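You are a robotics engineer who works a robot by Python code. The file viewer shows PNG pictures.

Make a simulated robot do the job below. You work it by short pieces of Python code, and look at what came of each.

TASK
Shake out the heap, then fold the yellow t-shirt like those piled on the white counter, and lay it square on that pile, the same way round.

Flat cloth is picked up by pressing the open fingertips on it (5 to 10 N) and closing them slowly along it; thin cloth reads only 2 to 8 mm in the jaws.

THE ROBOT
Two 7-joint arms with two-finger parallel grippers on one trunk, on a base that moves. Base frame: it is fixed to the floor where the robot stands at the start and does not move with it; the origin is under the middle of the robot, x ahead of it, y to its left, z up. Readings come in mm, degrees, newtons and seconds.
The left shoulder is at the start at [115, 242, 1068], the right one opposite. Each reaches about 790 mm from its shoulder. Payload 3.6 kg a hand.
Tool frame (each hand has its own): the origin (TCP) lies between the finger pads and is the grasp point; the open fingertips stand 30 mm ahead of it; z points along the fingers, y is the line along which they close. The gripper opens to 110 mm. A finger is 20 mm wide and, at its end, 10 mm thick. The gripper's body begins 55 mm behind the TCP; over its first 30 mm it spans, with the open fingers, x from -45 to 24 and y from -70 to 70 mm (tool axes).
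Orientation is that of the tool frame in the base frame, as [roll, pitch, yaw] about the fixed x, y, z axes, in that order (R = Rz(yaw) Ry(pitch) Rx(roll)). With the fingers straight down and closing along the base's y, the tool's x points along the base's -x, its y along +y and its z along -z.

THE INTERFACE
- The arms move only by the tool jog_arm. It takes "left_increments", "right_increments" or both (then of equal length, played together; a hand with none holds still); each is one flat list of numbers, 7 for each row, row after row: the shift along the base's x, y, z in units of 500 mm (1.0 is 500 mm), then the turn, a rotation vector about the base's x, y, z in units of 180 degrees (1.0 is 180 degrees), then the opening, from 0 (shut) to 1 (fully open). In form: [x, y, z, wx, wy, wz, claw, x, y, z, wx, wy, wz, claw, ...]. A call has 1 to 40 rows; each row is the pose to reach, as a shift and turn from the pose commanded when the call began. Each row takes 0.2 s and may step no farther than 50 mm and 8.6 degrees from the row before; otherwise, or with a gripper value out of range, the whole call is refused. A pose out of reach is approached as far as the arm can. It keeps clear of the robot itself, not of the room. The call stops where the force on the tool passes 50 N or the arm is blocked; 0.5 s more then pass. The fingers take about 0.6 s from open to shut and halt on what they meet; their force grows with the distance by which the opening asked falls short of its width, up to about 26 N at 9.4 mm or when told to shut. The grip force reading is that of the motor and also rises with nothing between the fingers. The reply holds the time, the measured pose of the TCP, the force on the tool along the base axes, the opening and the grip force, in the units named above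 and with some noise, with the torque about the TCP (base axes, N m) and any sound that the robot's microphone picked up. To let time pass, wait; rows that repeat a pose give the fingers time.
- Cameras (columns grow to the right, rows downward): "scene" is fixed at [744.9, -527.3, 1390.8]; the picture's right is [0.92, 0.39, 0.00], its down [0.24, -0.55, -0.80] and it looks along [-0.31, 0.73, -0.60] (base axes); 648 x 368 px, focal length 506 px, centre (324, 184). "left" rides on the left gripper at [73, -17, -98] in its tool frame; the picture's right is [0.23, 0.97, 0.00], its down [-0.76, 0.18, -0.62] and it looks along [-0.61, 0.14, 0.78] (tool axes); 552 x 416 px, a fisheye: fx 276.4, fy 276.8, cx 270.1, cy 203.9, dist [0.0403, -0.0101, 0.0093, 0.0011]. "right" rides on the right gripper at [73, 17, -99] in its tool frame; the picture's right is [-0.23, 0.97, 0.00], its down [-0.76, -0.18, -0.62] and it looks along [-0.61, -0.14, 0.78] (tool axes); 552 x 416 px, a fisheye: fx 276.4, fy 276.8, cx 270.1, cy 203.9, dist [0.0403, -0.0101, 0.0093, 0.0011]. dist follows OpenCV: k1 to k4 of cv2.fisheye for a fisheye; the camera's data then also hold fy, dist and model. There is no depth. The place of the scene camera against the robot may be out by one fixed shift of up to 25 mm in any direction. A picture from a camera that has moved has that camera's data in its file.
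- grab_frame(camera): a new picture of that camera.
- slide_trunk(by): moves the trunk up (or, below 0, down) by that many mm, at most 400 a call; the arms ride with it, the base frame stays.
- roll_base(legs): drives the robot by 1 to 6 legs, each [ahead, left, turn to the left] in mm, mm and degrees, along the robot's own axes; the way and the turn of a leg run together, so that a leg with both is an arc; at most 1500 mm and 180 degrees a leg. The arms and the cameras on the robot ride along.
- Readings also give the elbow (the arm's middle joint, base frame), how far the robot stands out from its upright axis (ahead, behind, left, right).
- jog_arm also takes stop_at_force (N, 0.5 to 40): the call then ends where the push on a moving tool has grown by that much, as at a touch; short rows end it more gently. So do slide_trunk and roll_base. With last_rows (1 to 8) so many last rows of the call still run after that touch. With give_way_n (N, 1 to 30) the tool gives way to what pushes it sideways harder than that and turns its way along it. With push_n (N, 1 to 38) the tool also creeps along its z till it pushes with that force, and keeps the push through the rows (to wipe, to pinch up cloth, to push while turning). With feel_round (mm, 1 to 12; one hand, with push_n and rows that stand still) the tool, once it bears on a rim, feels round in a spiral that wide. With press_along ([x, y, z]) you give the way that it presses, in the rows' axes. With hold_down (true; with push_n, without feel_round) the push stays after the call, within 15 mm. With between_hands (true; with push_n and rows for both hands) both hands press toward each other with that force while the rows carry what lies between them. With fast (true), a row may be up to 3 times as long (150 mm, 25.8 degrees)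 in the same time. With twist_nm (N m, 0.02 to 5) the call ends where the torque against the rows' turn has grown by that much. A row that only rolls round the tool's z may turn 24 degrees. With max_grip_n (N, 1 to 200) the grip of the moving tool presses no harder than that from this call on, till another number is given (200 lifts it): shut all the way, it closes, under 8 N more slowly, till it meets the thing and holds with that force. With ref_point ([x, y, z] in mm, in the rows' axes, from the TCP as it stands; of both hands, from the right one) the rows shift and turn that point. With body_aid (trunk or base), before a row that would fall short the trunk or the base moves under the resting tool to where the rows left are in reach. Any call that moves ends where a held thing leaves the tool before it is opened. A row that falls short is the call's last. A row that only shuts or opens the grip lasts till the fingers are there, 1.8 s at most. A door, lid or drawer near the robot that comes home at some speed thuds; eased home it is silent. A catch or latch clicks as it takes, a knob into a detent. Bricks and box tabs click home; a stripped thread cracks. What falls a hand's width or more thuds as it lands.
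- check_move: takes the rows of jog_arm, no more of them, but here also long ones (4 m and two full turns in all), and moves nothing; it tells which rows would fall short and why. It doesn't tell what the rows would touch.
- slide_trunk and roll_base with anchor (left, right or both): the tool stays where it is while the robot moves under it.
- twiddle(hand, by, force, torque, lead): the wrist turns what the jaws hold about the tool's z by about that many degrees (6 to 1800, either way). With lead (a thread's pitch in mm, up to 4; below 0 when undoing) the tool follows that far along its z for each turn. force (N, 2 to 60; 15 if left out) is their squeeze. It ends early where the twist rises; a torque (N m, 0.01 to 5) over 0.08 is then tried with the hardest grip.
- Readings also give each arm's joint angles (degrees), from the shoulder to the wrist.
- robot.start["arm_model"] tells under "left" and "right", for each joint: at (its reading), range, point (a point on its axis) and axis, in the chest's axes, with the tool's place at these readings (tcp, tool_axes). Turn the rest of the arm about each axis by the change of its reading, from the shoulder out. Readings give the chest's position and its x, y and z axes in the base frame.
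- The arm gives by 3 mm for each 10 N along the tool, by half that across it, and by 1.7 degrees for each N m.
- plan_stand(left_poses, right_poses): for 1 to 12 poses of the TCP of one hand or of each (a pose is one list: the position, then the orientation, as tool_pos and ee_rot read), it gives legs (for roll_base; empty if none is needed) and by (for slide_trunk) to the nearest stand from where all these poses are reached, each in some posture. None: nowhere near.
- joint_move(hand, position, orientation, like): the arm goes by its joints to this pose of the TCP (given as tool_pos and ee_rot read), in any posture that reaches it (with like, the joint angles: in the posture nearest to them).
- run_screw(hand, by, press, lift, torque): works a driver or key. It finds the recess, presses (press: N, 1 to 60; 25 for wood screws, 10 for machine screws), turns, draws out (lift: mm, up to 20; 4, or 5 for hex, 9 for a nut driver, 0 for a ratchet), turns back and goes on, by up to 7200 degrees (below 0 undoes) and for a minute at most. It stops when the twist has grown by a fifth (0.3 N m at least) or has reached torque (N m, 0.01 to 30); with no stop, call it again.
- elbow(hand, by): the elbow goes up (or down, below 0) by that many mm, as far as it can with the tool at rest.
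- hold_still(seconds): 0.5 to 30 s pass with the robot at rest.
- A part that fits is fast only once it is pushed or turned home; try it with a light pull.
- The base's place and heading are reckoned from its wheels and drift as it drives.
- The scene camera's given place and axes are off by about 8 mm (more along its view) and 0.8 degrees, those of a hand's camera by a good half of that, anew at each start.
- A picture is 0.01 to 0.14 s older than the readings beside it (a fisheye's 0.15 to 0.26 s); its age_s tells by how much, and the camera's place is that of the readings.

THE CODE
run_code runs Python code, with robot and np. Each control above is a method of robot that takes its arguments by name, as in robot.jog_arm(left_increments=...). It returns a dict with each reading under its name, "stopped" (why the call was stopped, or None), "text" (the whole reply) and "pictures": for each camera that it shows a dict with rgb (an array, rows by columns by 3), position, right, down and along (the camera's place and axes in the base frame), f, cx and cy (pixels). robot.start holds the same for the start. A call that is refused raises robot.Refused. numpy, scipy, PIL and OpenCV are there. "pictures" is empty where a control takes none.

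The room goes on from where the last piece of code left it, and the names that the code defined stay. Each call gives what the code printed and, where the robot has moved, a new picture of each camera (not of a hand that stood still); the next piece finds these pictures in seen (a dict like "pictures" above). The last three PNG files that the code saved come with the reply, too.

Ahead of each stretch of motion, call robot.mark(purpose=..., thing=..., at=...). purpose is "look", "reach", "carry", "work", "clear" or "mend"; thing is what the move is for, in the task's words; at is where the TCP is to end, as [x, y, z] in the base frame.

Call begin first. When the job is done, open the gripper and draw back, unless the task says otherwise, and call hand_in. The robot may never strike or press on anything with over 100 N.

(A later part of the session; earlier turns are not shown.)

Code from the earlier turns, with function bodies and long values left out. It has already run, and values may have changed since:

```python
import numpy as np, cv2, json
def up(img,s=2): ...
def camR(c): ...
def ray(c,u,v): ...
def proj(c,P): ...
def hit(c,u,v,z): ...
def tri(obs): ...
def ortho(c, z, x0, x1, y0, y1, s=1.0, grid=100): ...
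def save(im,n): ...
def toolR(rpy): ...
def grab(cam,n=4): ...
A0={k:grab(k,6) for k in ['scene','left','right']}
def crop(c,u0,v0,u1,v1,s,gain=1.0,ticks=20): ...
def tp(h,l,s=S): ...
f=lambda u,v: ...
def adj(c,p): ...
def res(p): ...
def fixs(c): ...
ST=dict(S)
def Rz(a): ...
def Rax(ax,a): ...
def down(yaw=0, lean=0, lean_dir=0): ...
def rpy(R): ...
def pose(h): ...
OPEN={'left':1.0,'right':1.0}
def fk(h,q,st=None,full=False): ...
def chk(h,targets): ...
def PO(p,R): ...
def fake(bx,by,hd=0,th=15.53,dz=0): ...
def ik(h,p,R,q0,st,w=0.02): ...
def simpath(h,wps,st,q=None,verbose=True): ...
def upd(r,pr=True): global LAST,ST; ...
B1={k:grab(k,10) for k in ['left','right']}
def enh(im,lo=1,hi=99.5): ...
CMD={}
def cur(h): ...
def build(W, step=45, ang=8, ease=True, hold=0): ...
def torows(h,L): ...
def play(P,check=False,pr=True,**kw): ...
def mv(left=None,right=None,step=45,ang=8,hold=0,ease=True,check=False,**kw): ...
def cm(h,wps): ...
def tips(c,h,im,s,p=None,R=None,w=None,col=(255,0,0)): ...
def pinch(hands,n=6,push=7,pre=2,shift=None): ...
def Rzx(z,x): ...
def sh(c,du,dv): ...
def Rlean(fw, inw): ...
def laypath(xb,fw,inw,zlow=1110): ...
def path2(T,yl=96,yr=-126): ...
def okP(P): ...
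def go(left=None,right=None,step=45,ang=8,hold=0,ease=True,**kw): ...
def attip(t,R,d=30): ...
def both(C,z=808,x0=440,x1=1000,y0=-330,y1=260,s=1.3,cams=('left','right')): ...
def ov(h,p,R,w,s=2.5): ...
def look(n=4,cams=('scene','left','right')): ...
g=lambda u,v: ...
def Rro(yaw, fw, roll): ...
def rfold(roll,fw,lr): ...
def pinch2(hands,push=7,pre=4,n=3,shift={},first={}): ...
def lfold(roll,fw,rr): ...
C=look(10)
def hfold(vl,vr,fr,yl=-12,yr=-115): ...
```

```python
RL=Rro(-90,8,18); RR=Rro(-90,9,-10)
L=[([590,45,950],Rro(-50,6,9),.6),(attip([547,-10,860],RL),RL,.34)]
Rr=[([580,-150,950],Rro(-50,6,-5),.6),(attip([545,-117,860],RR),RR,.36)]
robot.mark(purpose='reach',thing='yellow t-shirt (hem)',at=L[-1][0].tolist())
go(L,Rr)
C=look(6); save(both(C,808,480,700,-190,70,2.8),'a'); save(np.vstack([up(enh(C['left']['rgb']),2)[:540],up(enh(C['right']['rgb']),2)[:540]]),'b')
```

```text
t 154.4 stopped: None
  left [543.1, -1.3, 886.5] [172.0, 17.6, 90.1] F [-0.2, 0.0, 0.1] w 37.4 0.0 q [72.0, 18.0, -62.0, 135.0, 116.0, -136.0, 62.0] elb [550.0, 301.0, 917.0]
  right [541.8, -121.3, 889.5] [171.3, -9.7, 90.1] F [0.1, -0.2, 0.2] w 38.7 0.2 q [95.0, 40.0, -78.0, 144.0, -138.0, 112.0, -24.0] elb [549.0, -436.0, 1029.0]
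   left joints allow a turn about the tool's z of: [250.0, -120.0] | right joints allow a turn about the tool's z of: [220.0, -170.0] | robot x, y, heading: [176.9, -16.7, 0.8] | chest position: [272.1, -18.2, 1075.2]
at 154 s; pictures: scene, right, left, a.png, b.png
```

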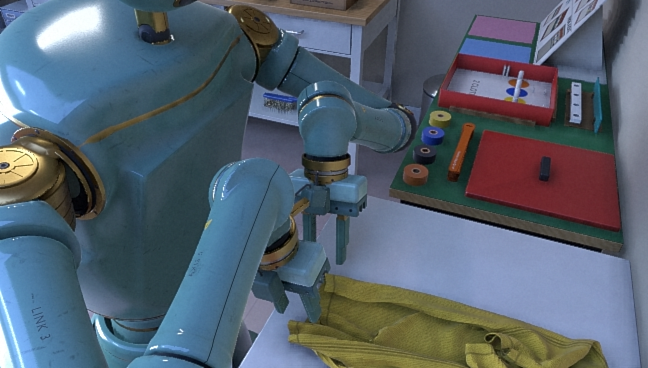

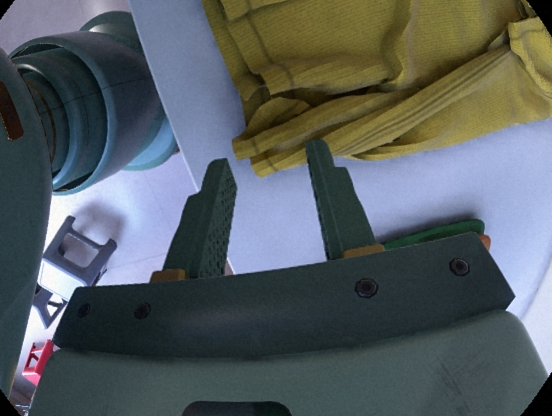

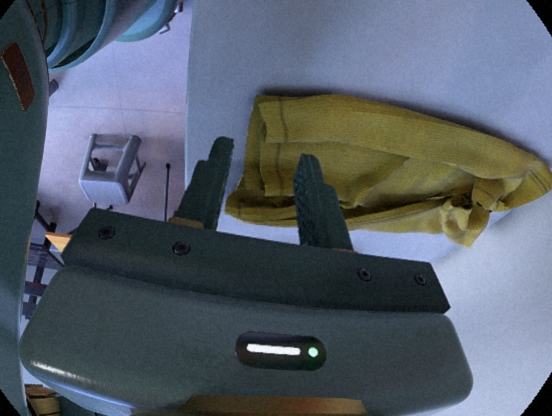

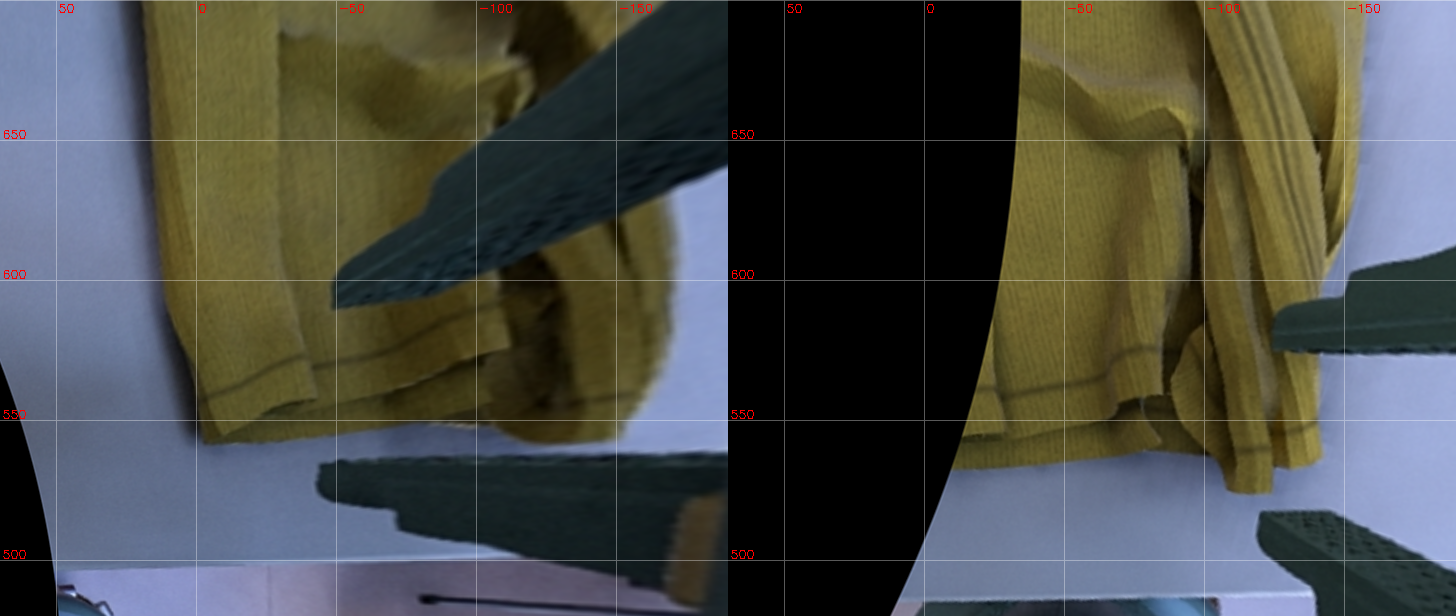

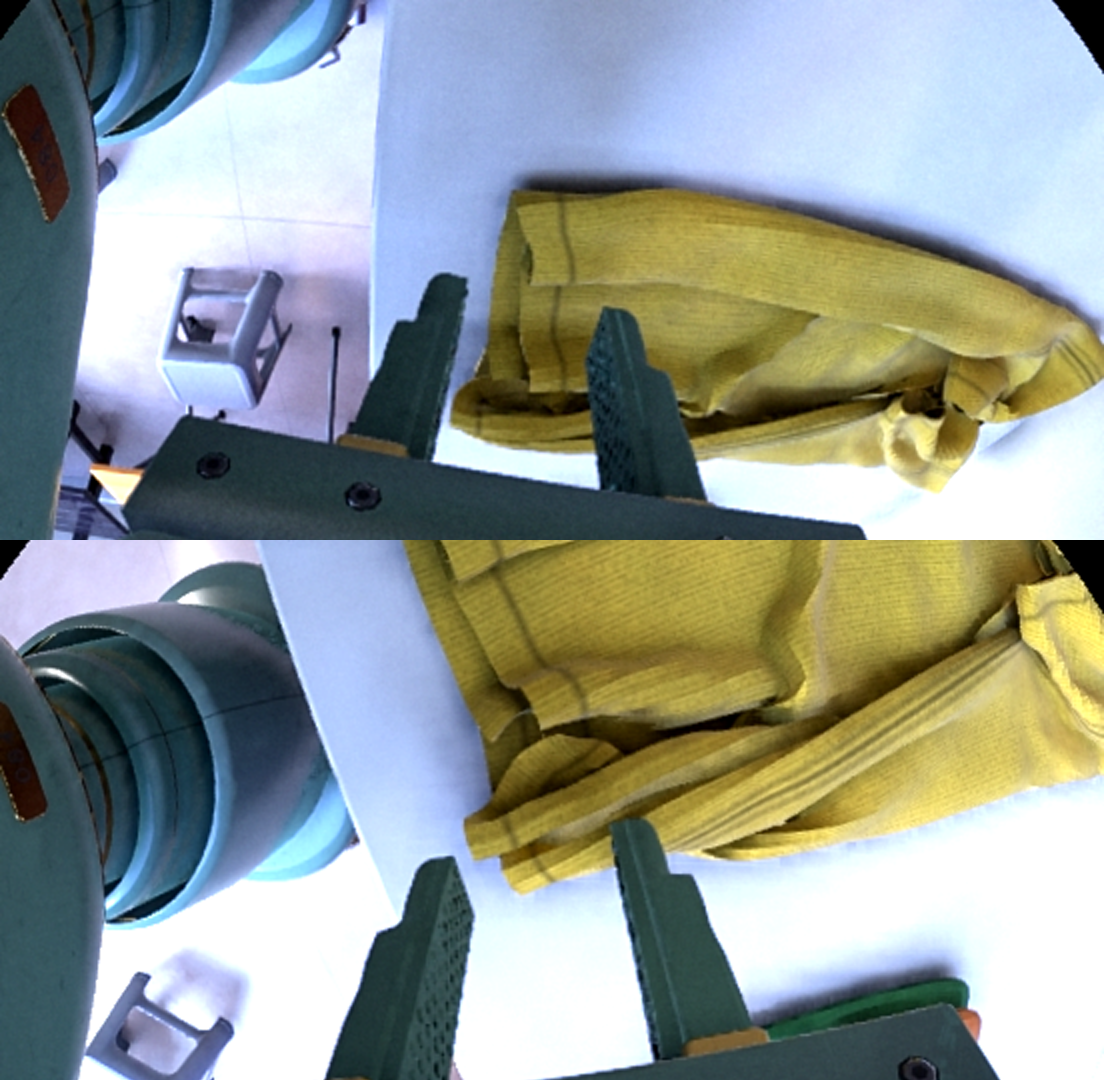

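```python
robot.mark(purpose='reach',thing='yellow t-shirt (hem)',at=ST['left_tool_pos'])
upd(robot.elbow(hand='left',by=150)); CMD.clear()
RL=Rro(-90,8,17); RR=Rro(-90,9,-8)
L=[(attip([558,-13,835],RL),RL,.34),(attip([558,-13,815],RL),RL,.34)]
Rr=[(attip([543,-114,835],RR),RR,.38),(attip([543,-114,813],RR),RR,.38)]
print(okP(build({'left':L,'right':Rr},16,5)))
simpath('left',[(w[0],w[1]) for w in L],ST)
```

```text
t 155.7 stopped: None
  left [542.4, -1.6, 886.8] [171.9, 17.6, 90.0] F [-0.6, 0.0, 0.2] w 37.4 0.0 q [105.0, 26.0, -90.0, 135.0, 103.0, -91.0, 49.0] elb [580.0, 338.0, 1066.0]
  right [541.6, -121.4, 889.3] [171.3, -9.7, 90.1] F [-0.2, -0.5, 0.4] w 38.7 0.2 q [95.0, 40.0, -78.0, 144.0, -138.0, 112.0, -24.0] elb [550.0, -436.0, 1029.0]
   robot x, y, heading: [176.9, -16.7, 0.8] | chest position: [272.2, -18.4, 1074.5]
(True, 'every row is in reach')
l [553.82480697  -4.3142091  863.40994191] err 0 0 [101.  26. -92. 132.  99. -91.  46.] elb [ 580.  335. 1047.]
l [553.82480697  -4.3142091  843.40994191] err 0 0 [ 98.  26. -93. 132.  95. -90.  45.] elb [ 578.  336. 1030.]
at 156 s; pictures: scene
```

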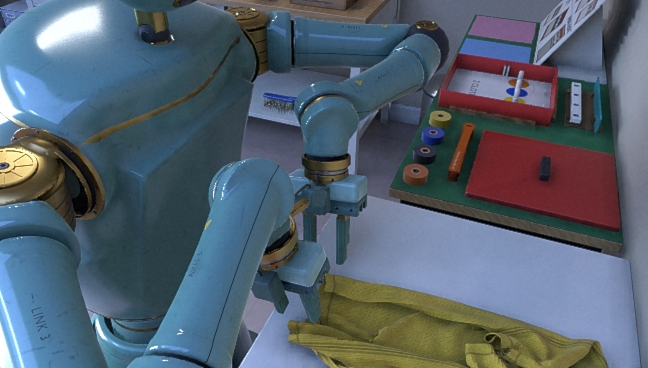

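```python
for fw,ro in[(12,-6),(11,-6),(10,-6),(9,-8)]:
    RR=Rro(-90,fw,ro); Rr=[(attip([543,-114,838],RR),RR,.38),(attip([543,-114,817],RR),RR,.38)]
    L=[(attip([558,-13,838],RL),RL,.34),(attip([558,-13,817],RL),RL,.34)]
    ok,t=okP(build({'left':L,'right':Rr},16,5)); print(fw,ro,t[:120])
    if ok: break
robot.mark(purpose='reach',thing='yellow t-shirt (hem)',at=L[-1][0].tolist())
go(L,Rr,step=16,ang=5)
C=look(2,('left','right')); save(np.hstack([crop(C['left'],170,60,370,260,3,1.3),crop(C['right'],170,60,370,260,3,1.3)]),'a')
```

```text
12 -6 right hand would fall short: row 1, 2, 3, 4 (row 1: joint 4 at its end (1 is at the shoulder); short by 7.0 mm and 2.0 d
11 -6 right hand would fall short: row 2 (row 2: joint 4 at its end (1 is at the shoulder); short by 15.0 mm and 3.0 degrees; 
10 -6 every row is in reach
t 157.0 stopped: None
  left [554.7, -4.3, 845.5] [172.2, 17.1, 90.1] F [-0.2, -0.2, 0.1] w 37.4 0.1 q [98.0, 26.0, -93.0, 132.0, 95.0, -90.0, 45.0] elb [578.0, 336.0, 1032.0]
  right [536.5, -117.3, 846.7] [169.8, -5.9, 90.0] F [0.1, 0.1, 0.4] w 41.8 0.1 q [93.0, 37.0, -88.0, 143.0, -148.0, 113.0, -20.0] elb [558.0, -420.0, 1014.0]
   left joints allow a turn about the tool's z of: [220.0, -120.0] | right joints allow a turn about the tool's z of: [210.0, -210.0] | robot x, y, heading: [176.9, -16.7, 0.8] | chest position: [272.4, -18.3, 1074.6]
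at 157 s; pictures: scene, right, left, a.png
```

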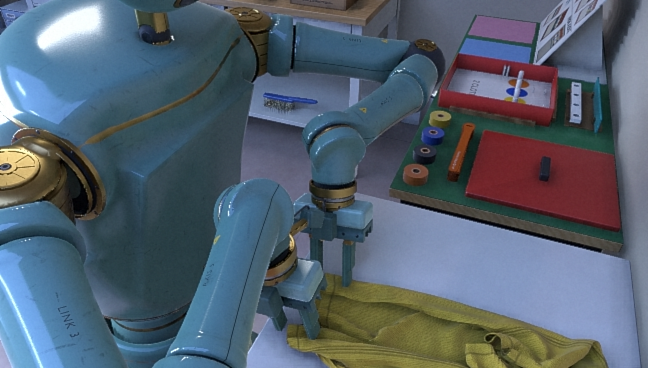

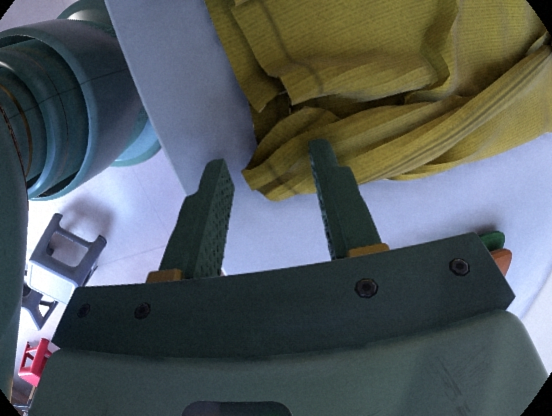

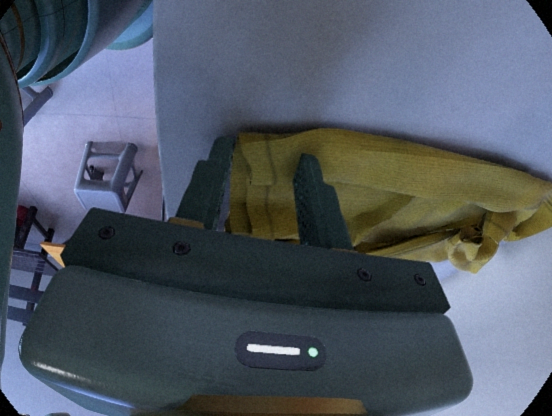

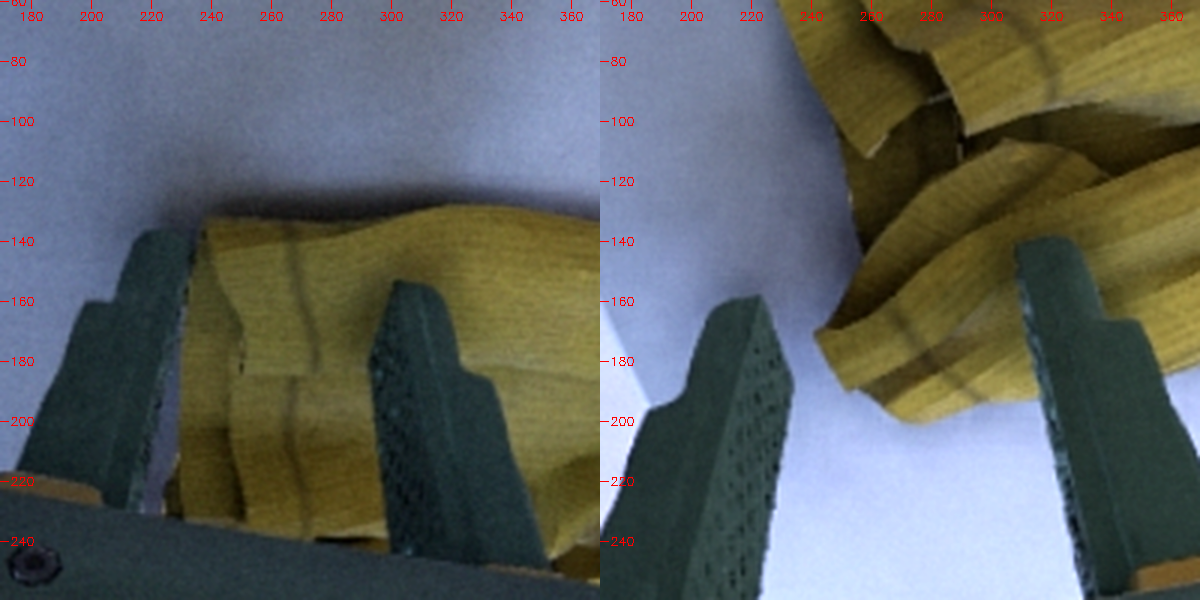

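```python
robot.mark(purpose='work',thing='yellow t-shirt (hem)',at=[556,-3,840])
pinch2(['left','right'],first={'left':[-1,0,-2],'right':[3,3,-2]},shift={'left':[5,0,0],'right':[8,0,0]},pre=5)
```

```text
t 159.2 stopped: None
  left [558.6, -6.3, 838.0] [172.1, 17.2, 89.9] F [-1.2, 0.4, 7.3] w 8.1 7.2 q [97.0, 26.0, -94.0, 130.0, 94.0, -89.0, 44.0] elb [578.0, 335.0, 1026.0]
  right [548.7, -113.4, 837.0] [169.5, -5.9, 90.0] F [-1.6, -0.6, 6.3] w 5.5 6.0 q [92.0, 36.0, -89.0, 140.0, -149.0, 111.0, -22.0] elb [557.0, -418.0, 1009.0]
   left joints allow a turn about the tool's z of: [210.0, -120.0] | right joints allow a turn about the tool's z of: [210.0, -210.0] | robot x, y, heading: [176.9, -16.7, 0.8] | chest position: [271.4, -18.2, 1074.7]
at 159 s; pictures: scene, right, left
```

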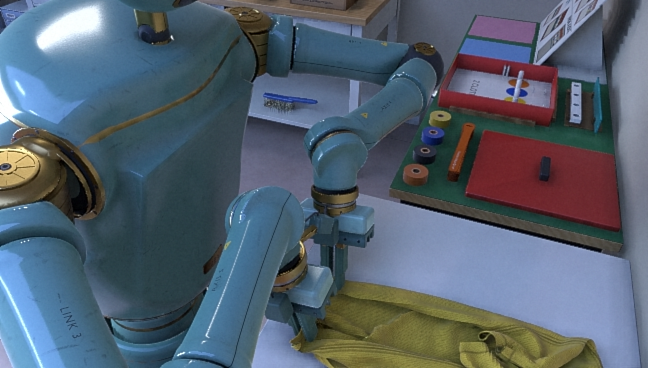

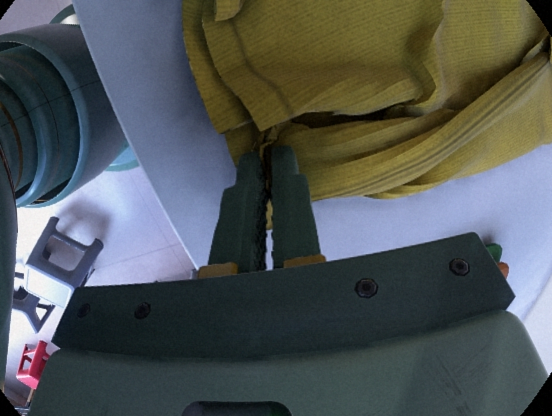

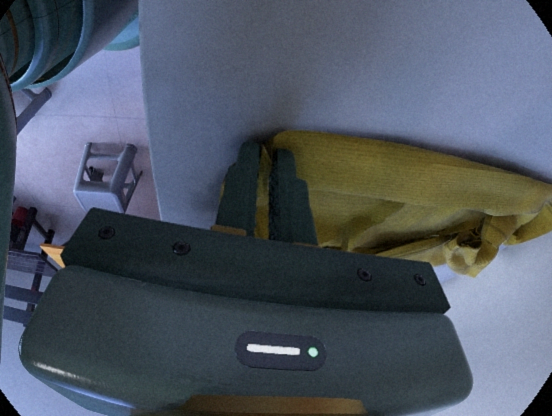

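```python
def hp(T):
    L=[(attip([x+6,yl,z+2],Rro(-90,a,vl)),Rro(-90,a,vl),0) for x,z,a,yl,yr,vl,vr in T]
    Rr=[(attip([x,yr,z],Rro(-90,a,-vr)),Rro(-90,a,-vr),0) for x,z,a,yl,yr,vl,vr in T]
    return L,Rr
L,Rr=hp([(560,845,8,-11,-116,16,6),(600,915,4,-4,-126,13,6),(670,955,2,0,-131,12,6),(725,962,2,0,-131,12,6)])
robot.mark(purpose='work',thing='yellow t-shirt (fold the hem up to the shoulders)',at=Rr[-1][0].tolist())
go(L,Rr,step=24,ang=5)
```

```text
t 162.1 stopped: None
  left [730.7, 6.3, 990.5] [177.8, 12.0, 90.2] F [-0.4, 0.0, 0.1] w 3.3 25.9 q [115.0, 18.0, -84.0, 85.0, 135.0, -106.0, 12.0] elb [588.0, 297.0, 1124.0]
  right [724.5, -134.9, 989.8] [178.1, -5.9, 89.9] F [0.0, 0.3, 0.0] w 3.3 25.8 q [114.0, 32.0, -82.0, 95.0, -120.0, 118.0, -64.0] elb [572.0, -397.0, 1116.0]
   left joints allow a turn about the tool's z of: [220.0, -190.0] | right joints allow a turn about the tool's z of: [260.0, -110.0] | robot x, y, heading: [176.9, -16.7, 0.8] | chest position: [272.6, -18.2, 1074.4]
at 162 s; pictures: scene, right, left
```

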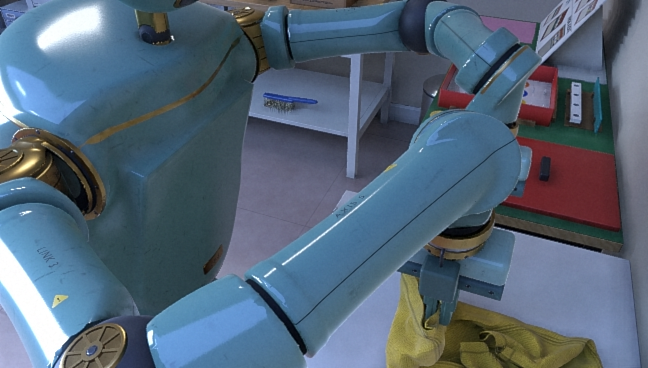

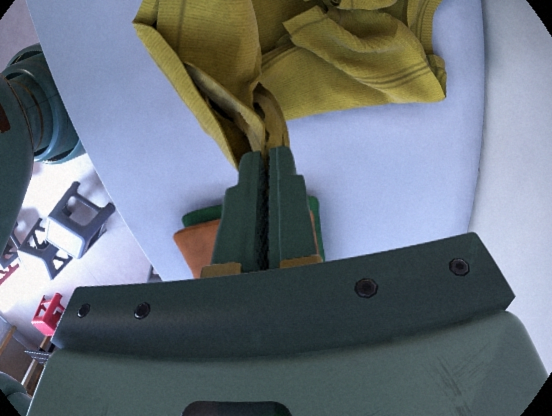

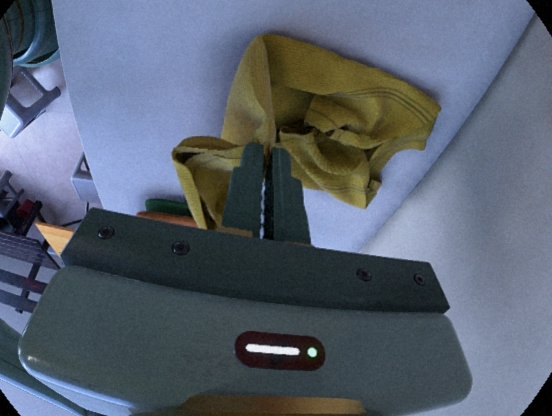

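```python
C=look(8)
save(enh(crop(C['left'],150,20,450,240,4)),'a'); save(enh(crop(C['right'],120,0,460,200,4)),'b'); save(enh(crop(C['scene'],370,260,610,368,5)),'c')
print(tri([(C['left'],174,152),(C['right'],135,22)]))
```

```text
(array([671. , -32.9, 930.4]), [3.4, 3.4])
at 163 s; pictures: a.png, b.png, c.png
```

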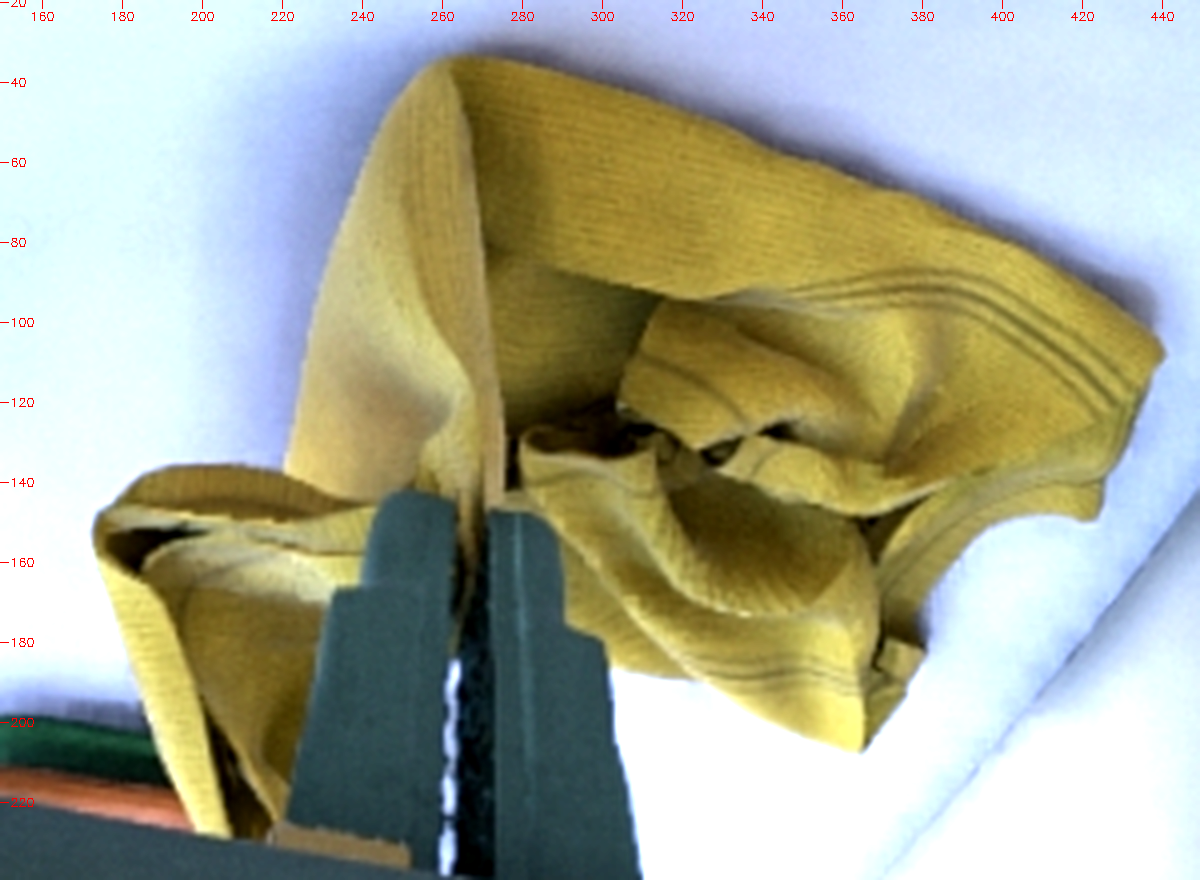

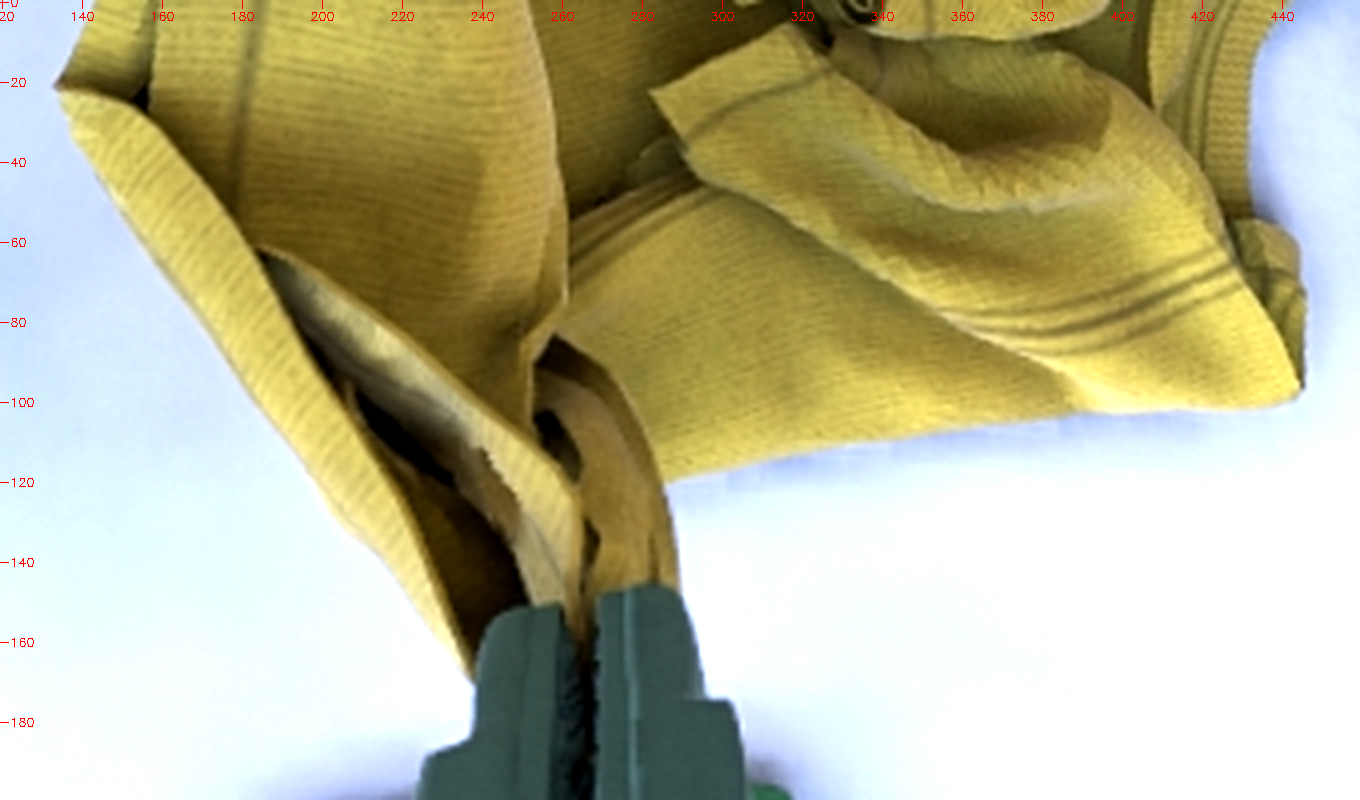

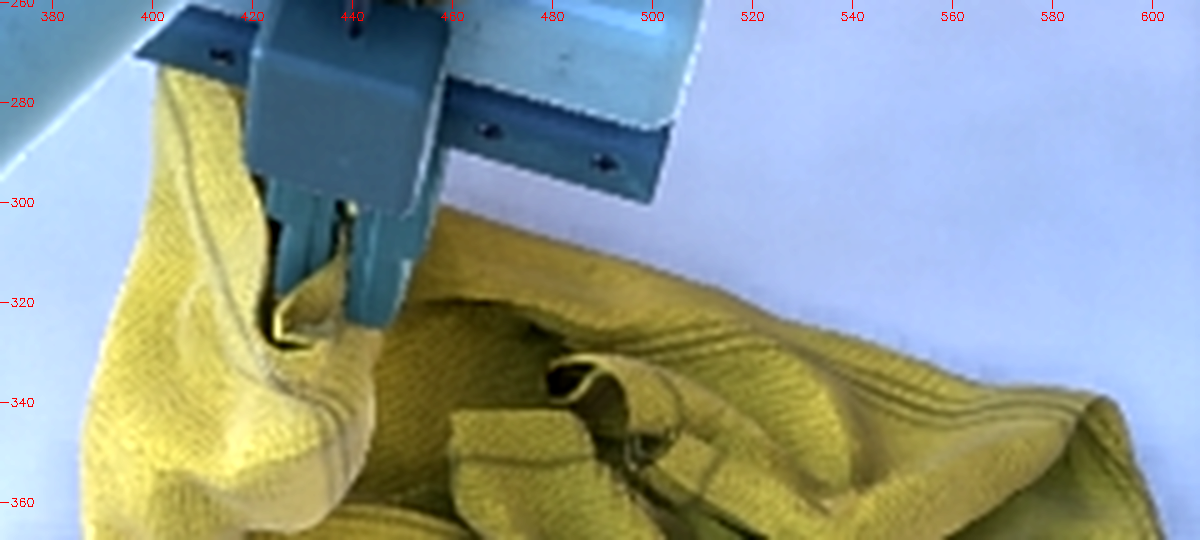

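```python
L,Rr=hp([(785,945,4,6,-141,10,5),(840,900,8,7,-143,10,5),(868,845,10,7,-143,10,5)])
robot.mark(purpose='work',thing='yellow t-shirt (fold the hem up to the shoulders)',at=Rr[-1][0].tolist())
go(L,Rr,step=22,ang=5)
C=look(5); save(both(C,818,650,990,-230,90,2.3),'a'); save(ortho(C['scene'],818,640,1000,-200,120,2.2,50),'b')
```

```text
t 165.5 stopped: None
  left [868.9, 12.0, 875.9] [170.3, 9.7, 90.1] F [-0.6, -0.2, 0.1] w 3.3 26.1 q [102.0, 3.0, -82.0, 45.0, 111.0, -95.0, -19.0] elb [601.0, 213.0, 1051.0]
  right [863.1, -145.8, 872.2] [170.3, -5.3, 90.1] F [-0.1, -0.1, 0.3] w 3.3 26.3 q [102.0, 20.0, -85.0, 62.0, -127.0, 97.0, -77.0] elb [598.0, -335.0, 1052.0]
   left joints allow a turn about the tool's z of: [150.0, -200.0] | right joints allow a turn about the tool's z of: [260.0, -100.0] | robot x, y, heading: [176.9, -16.7, 0.8] | chest position: [272.9, -18.1, 1073.9]
at 168 s; pictures: scene, right, left, a.png, b.png
```

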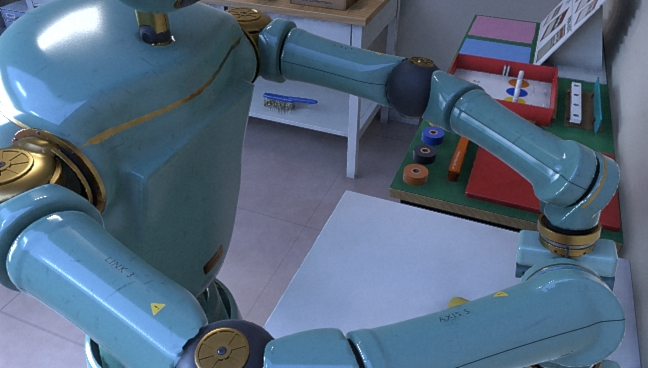

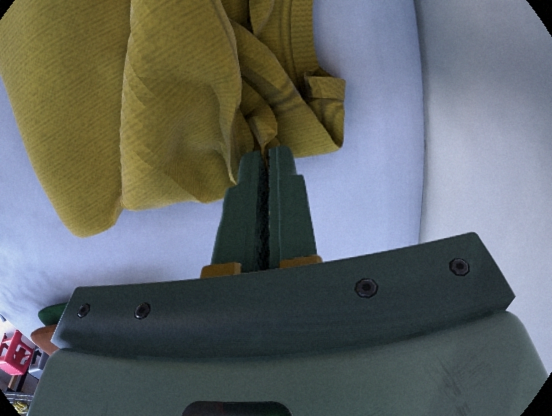

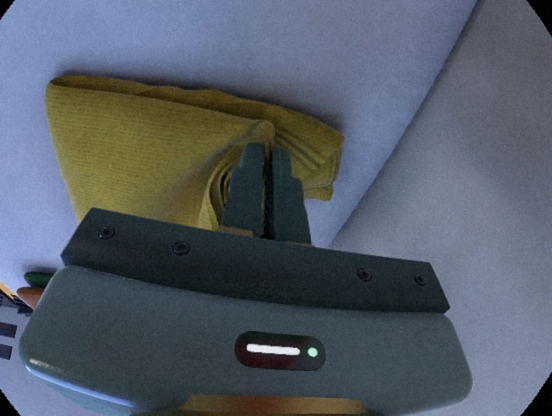

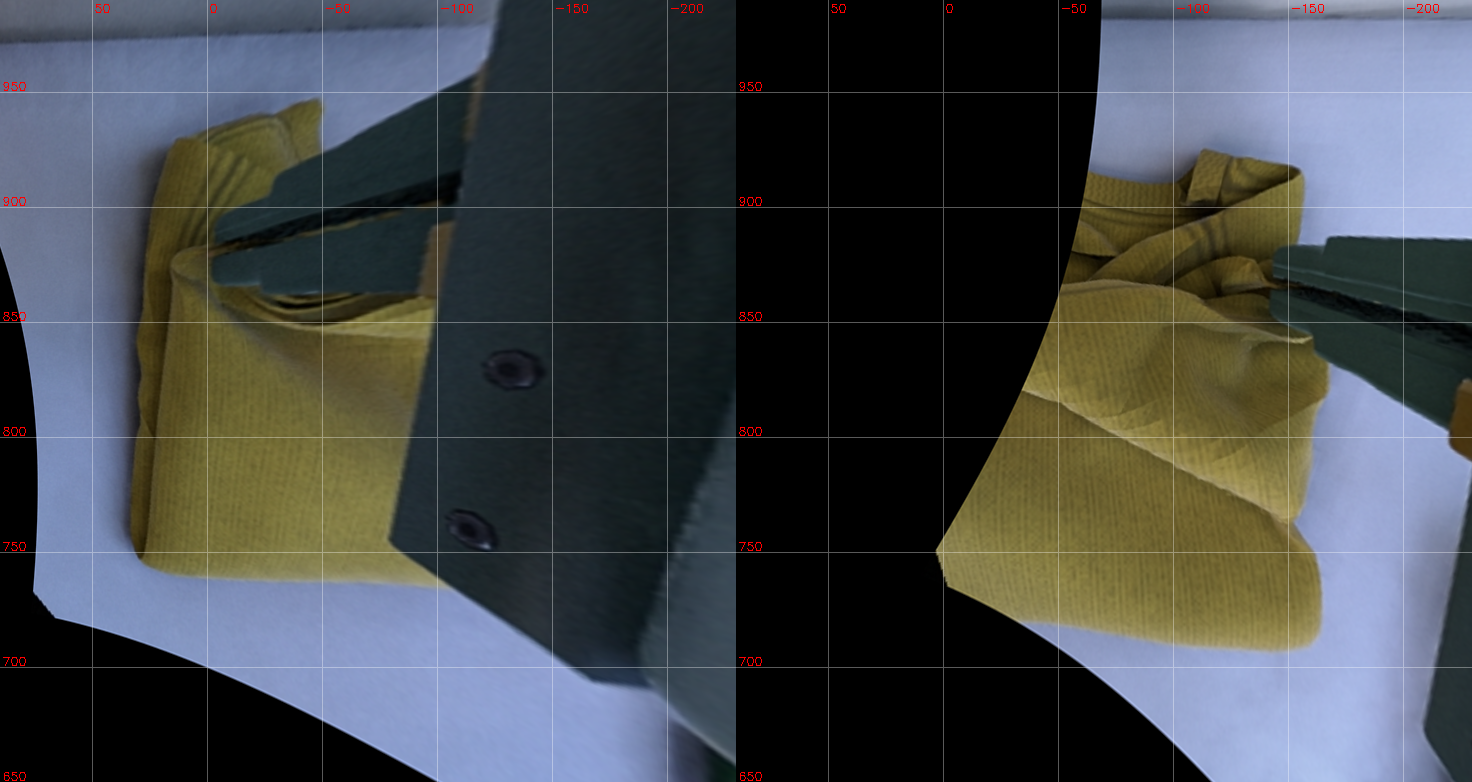

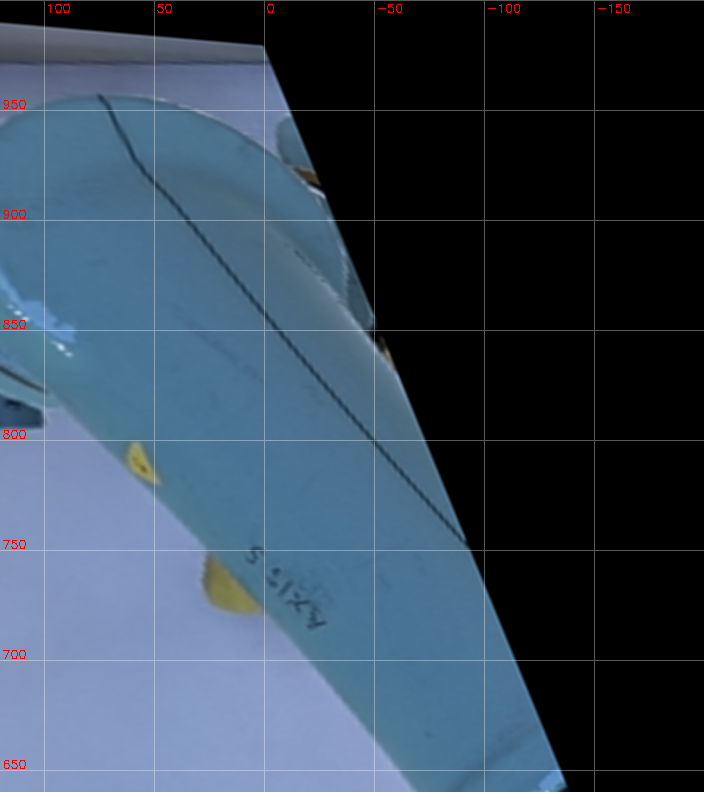

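```python
L,Rr=hp([(872,838,10,7,-143,10,5)]); Rr=[(Rr[0][0]+[8,0,0],Rr[0][1],0)]
robot.mark(purpose='work',thing='yellow t-shirt (fold the hem up to the shoulders)',at=Rr[-1][0].tolist())
go(L,Rr,step=8,ang=4,pr=False)
pl,Rl_=cur('left'); pr_,Rr_=cur('right')
pre={'left':[(pl+[2,0,1],Rl_,.18)],'right':[(pr_+[2,0,1],Rr_,.18)]}
OPEN.update(left=.18,right=.18)
Rl1=Rro(-90,14,10); Rr1=Rro(-90,14,-5)
P1=build({'left':[(pl+[12,2,8],Rl1,.2),(pl+[8,8,70],Rl1,.3)],'right':[(pr_+[10,-2,8],Rr1,.2),(pr_+[6,-8,70],Rr1,.3)]},16,5)
Pall={h:pre[h]+P1[h] for h in P1}; ok,t=okP(Pall); print(t)
if ok:
    robot.mark(purpose='clear',thing='yellow t-shirt',at=[770,-165,975])
    play(Pall,pr=False)
    go([([780,45,975],Rro(-90,4,6),.7)],[([775,-165,975],Rro(-90,4,-6),.7)])
    C=look(6); save(both(C,822,650,990,-230,90,2.3),'a'); save(ortho(C['scene'],818,640,1000,-200,120,2.2,50),'b')
```

```text
every row is in reach
t 173.3 stopped: None
  left [780.4, 44.6, 976.0] [176.1, 6.0, 89.9] F [-0.1, -0.1, 0.1] w 76.6 0.1 q [113.0, 17.0, -85.0, 74.0, 132.0, -113.0, 5.0] elb [591.0, 289.0, 1115.0]
  right [774.7, -164.7, 975.0] [175.9, -5.8, 90.1] F [-0.1, 0.0, 0.1] w 77.2 0.1 q [113.0, 32.0, -84.0, 85.0, -122.0, 114.0, -73.0] elb [573.0, -397.0, 1109.0]
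   left joints allow a turn about the tool's z of: [200.0, -200.0] | right joints allow a turn about the tool's z of: [260.0, -100.0] | robot x, y, heading: [176.9, -16.7, 0.8] | chest position: [272.5, -18.2, 1074.9]
at 173 s; pictures: scene, right, left, a.png, b.png
```

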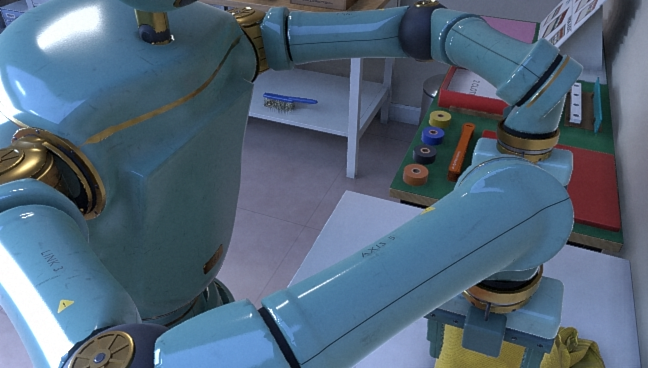

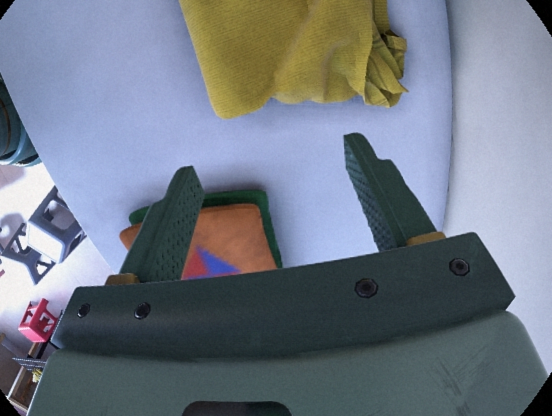

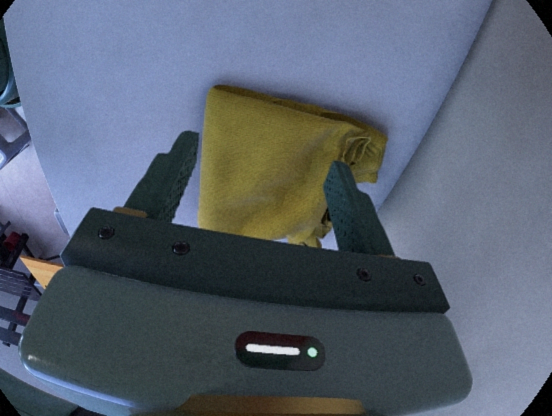

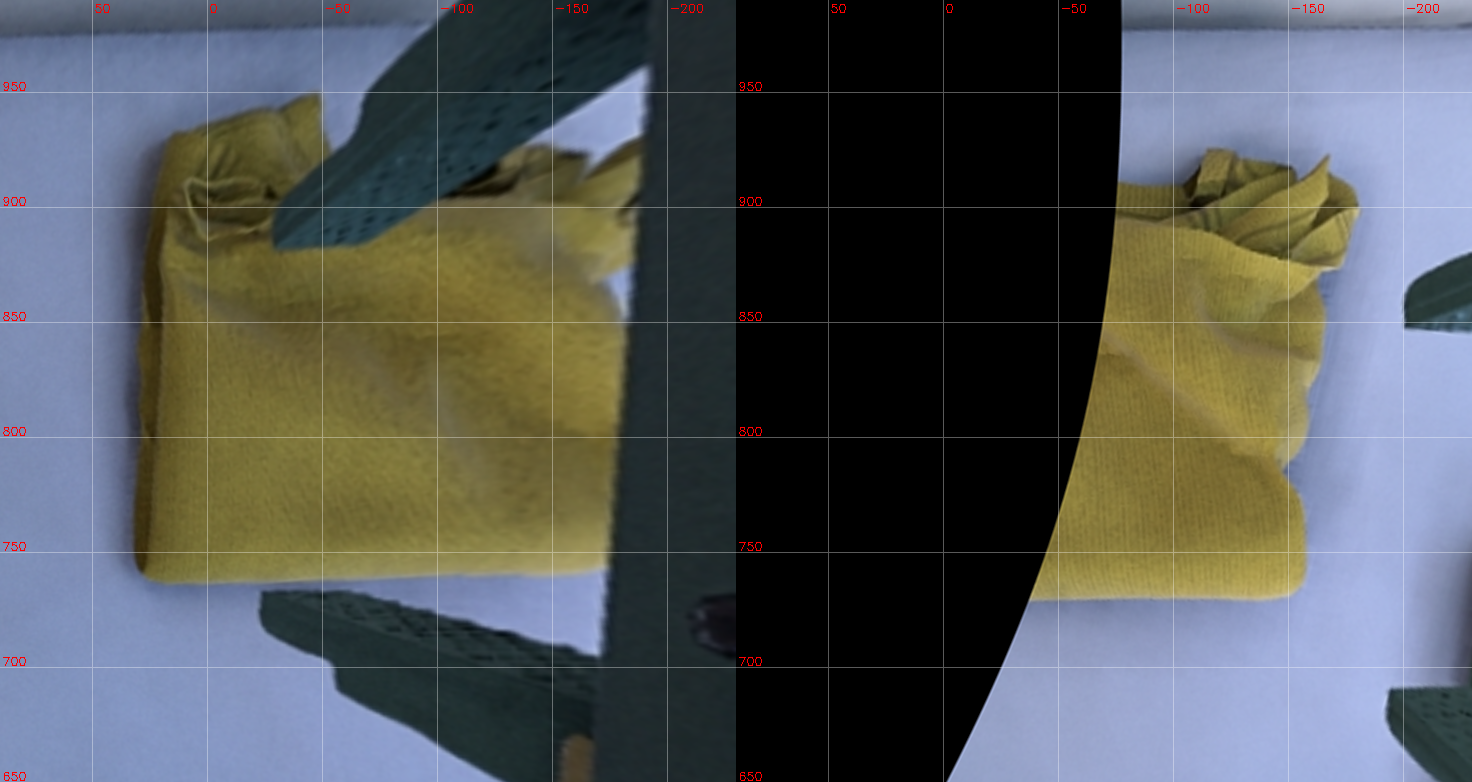

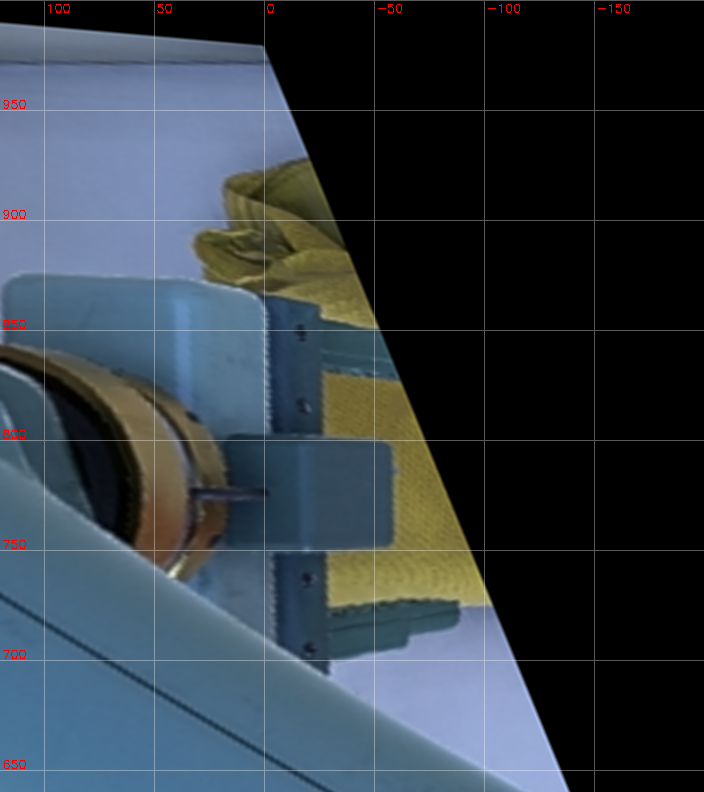

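```python
print('wood corner',tri([(A0['right'],*f(90,342)),(B1['right'],16,88)]))
print('leg foot',tri([(A0['right'],*f(218,197)),(B1['right'],76,44)]))
print('stool',hit(A0['right'],*f(255,85),0))
def Ryaw(a,R): return Rz(a)@R
def flipseq(h,bx,by,hd):
    y={'left':-5,'right':-130}[h]; v={'left':12,'right':-8}[h]; x={'left':595,'right':720}[h]
    s1=[(attip([735,y,815],Rro(-90,-12,v)),Rro(-90,-12,v)),(attip([680,y,1030],Rro(-90,0,v)),Rro(-90,0,v)),(attip([x,-65,1070],Rz(90)@Rro(-90,0,v)),Rz(90)@Rro(-90,0,v))]
    q=simpath(h,s1,ST,verbose=False); print(h,'after turn',q.round(0))
    st=fake(bx,by,hd)
    s2=[(attip([x,yy,z],Rz(90)@Rro(-90,a,v)),Rz(90)@Rro(-90,a,v)) for yy,z,a in[(-240,1050,0),(-330,960,20),(-415,858,40)]]
    simpath(h,s2,st,q)
for b in[(177,-270,0),(177,-320,0),(177,-370,0)]:
    print(b)
    for h in('left','right'): flipseq(h,*b)
```

```text
wood corner (array([ 382.6, -973.9,  504.5]), [2.3, 2.3])
leg foot (array([ 2.9410e+02, -1.0484e+03, -1.0000e-01]), [0.1, 0.1])
stool [ 134.77367032 -877.60025263    0.        ]
(177, -270, 0)
left after turn [ 159.    3. -105.   96.  159.  -92.  109.]
l [ 588.76264928 -240.         1079.34442802] err 0 0 [ 160.   17. -107.  111.  153.  -89.  109.] elb [ 479.   37. 1311.]
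l [ 589.13880755 -340.2606043   987.57474247] err 0 0 [ 154.  -17. -115.   90.  160.  -97.  117.] elb [ 493. -146. 1278.]
l [ 590.22191214 -434.28362829  880.47913602] err 62 15 [ 102.  -20.  -90.   79.  148. -158.  169.] elb [ 575. -162. 1049.]
right after turn [ 141.    9. -108.   65.  -90.  123. -169.]
r [ 724.17519303 -240.         1079.70804206] err 1 0 [ 137.   -5. -108.   51.  -90.  124. -169.] elb [ 559. -455. 1223.]
r [ 723.92339808 -340.2606043   987.9164279 ] err 0 0 [ 122.   28.  -97.   86.  -87.   95. -151.] elb [ 571. -633. 1147.]
r [ 723.19838342 -434.28362829  880.75768054] err 0 0 [ 101.   50.  -92.   93.  -78.   76. -165.] elb [ 515. -732. 1051.]
(177, -320, 0)
left after turn [ 159.    3. -105.   96.  159.  -92.  109.]
l [ 588.76264928 -240.         1079.34442802] err 0 0 [ 160.   26. -109.  117.  152.  -91.  107.] elb [ 468.   35. 1302.]
l [ 589.13880755 -340.2606043   987.57474247] err 0 0 [ 155.   -9. -115.  101.  155.  -93.  118.] elb [ 500. -151. 1291.]
l [ 590.22191214 -434.28362829  880.47913602] err 33 9 [ 106.  -20.  -96.   79.  155. -158.  169.] elb [ 576. -212. 1070.]
right after turn [ 141.    9. -108.   65.  -90.  123. -169.]
r [ 724.17519303 -240.         1079.70804206] err 6 2 [ 136.  -14. -107.   41.  -90.  125. -169.] elb [ 551. -458. 1211.]
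r [ 723.92339808 -340.2606043   987.9164279 ] err 0 0 [ 121.   20.  -95.   82.  -88.   94. -147.] elb [ 585. -643. 1146.]
r [ 723.19838342 -434.28362829  880.75768054] err 0 0 [ 100.   44.  -90.   94.  -81.   73. -157.] elb [ 536. -757. 1044.]
(177, -370, 0)
left after turn [ 159.    3. -105.   96.  159.  -92.  109.]
l [ 588.76264928 -240.         1079.34442802] err 0 0 [ 162.   36. -111.  122.  152.  -94.  104.] elb [ 451.   31. 1286.]
l [ 589.13880755 -340.2606043   987.57474247] err 0 0 [ 155.    0. -116.  110.  150.  -92.  119.] elb [ 504. -154. 1298.]
l [ 590.22191214 -434.28362829  880.47913602] err 7 2 [ 111.  -20. -103.   80.  161. -156.  169.] elb [ 575. -262. 1091.]
right after turn [ 141.    9. -108.   65.  -90.  123. -169.]
r [ 724.17519303 -240.         1079.70804206] err 17 5 [ 131.  -20.  -93.   33. -107.  129. -169.] elb [ 549. -478. 1187.]
r [ 723.92339808 -340.2606043   987.9164279 ] err 0 0 [ 110.   12.  -79.   76. -107.  106. -146.] elb [ 602. -646. 1100.]
r [ 723.19838342 -434.28362829  880.75768054] err 0 0 [  85.   35.  -69.   93. -101.   85. -151.] elb [ 550. -768.  984.]
at 173 s; pictures: none, as the robot has not moved
```

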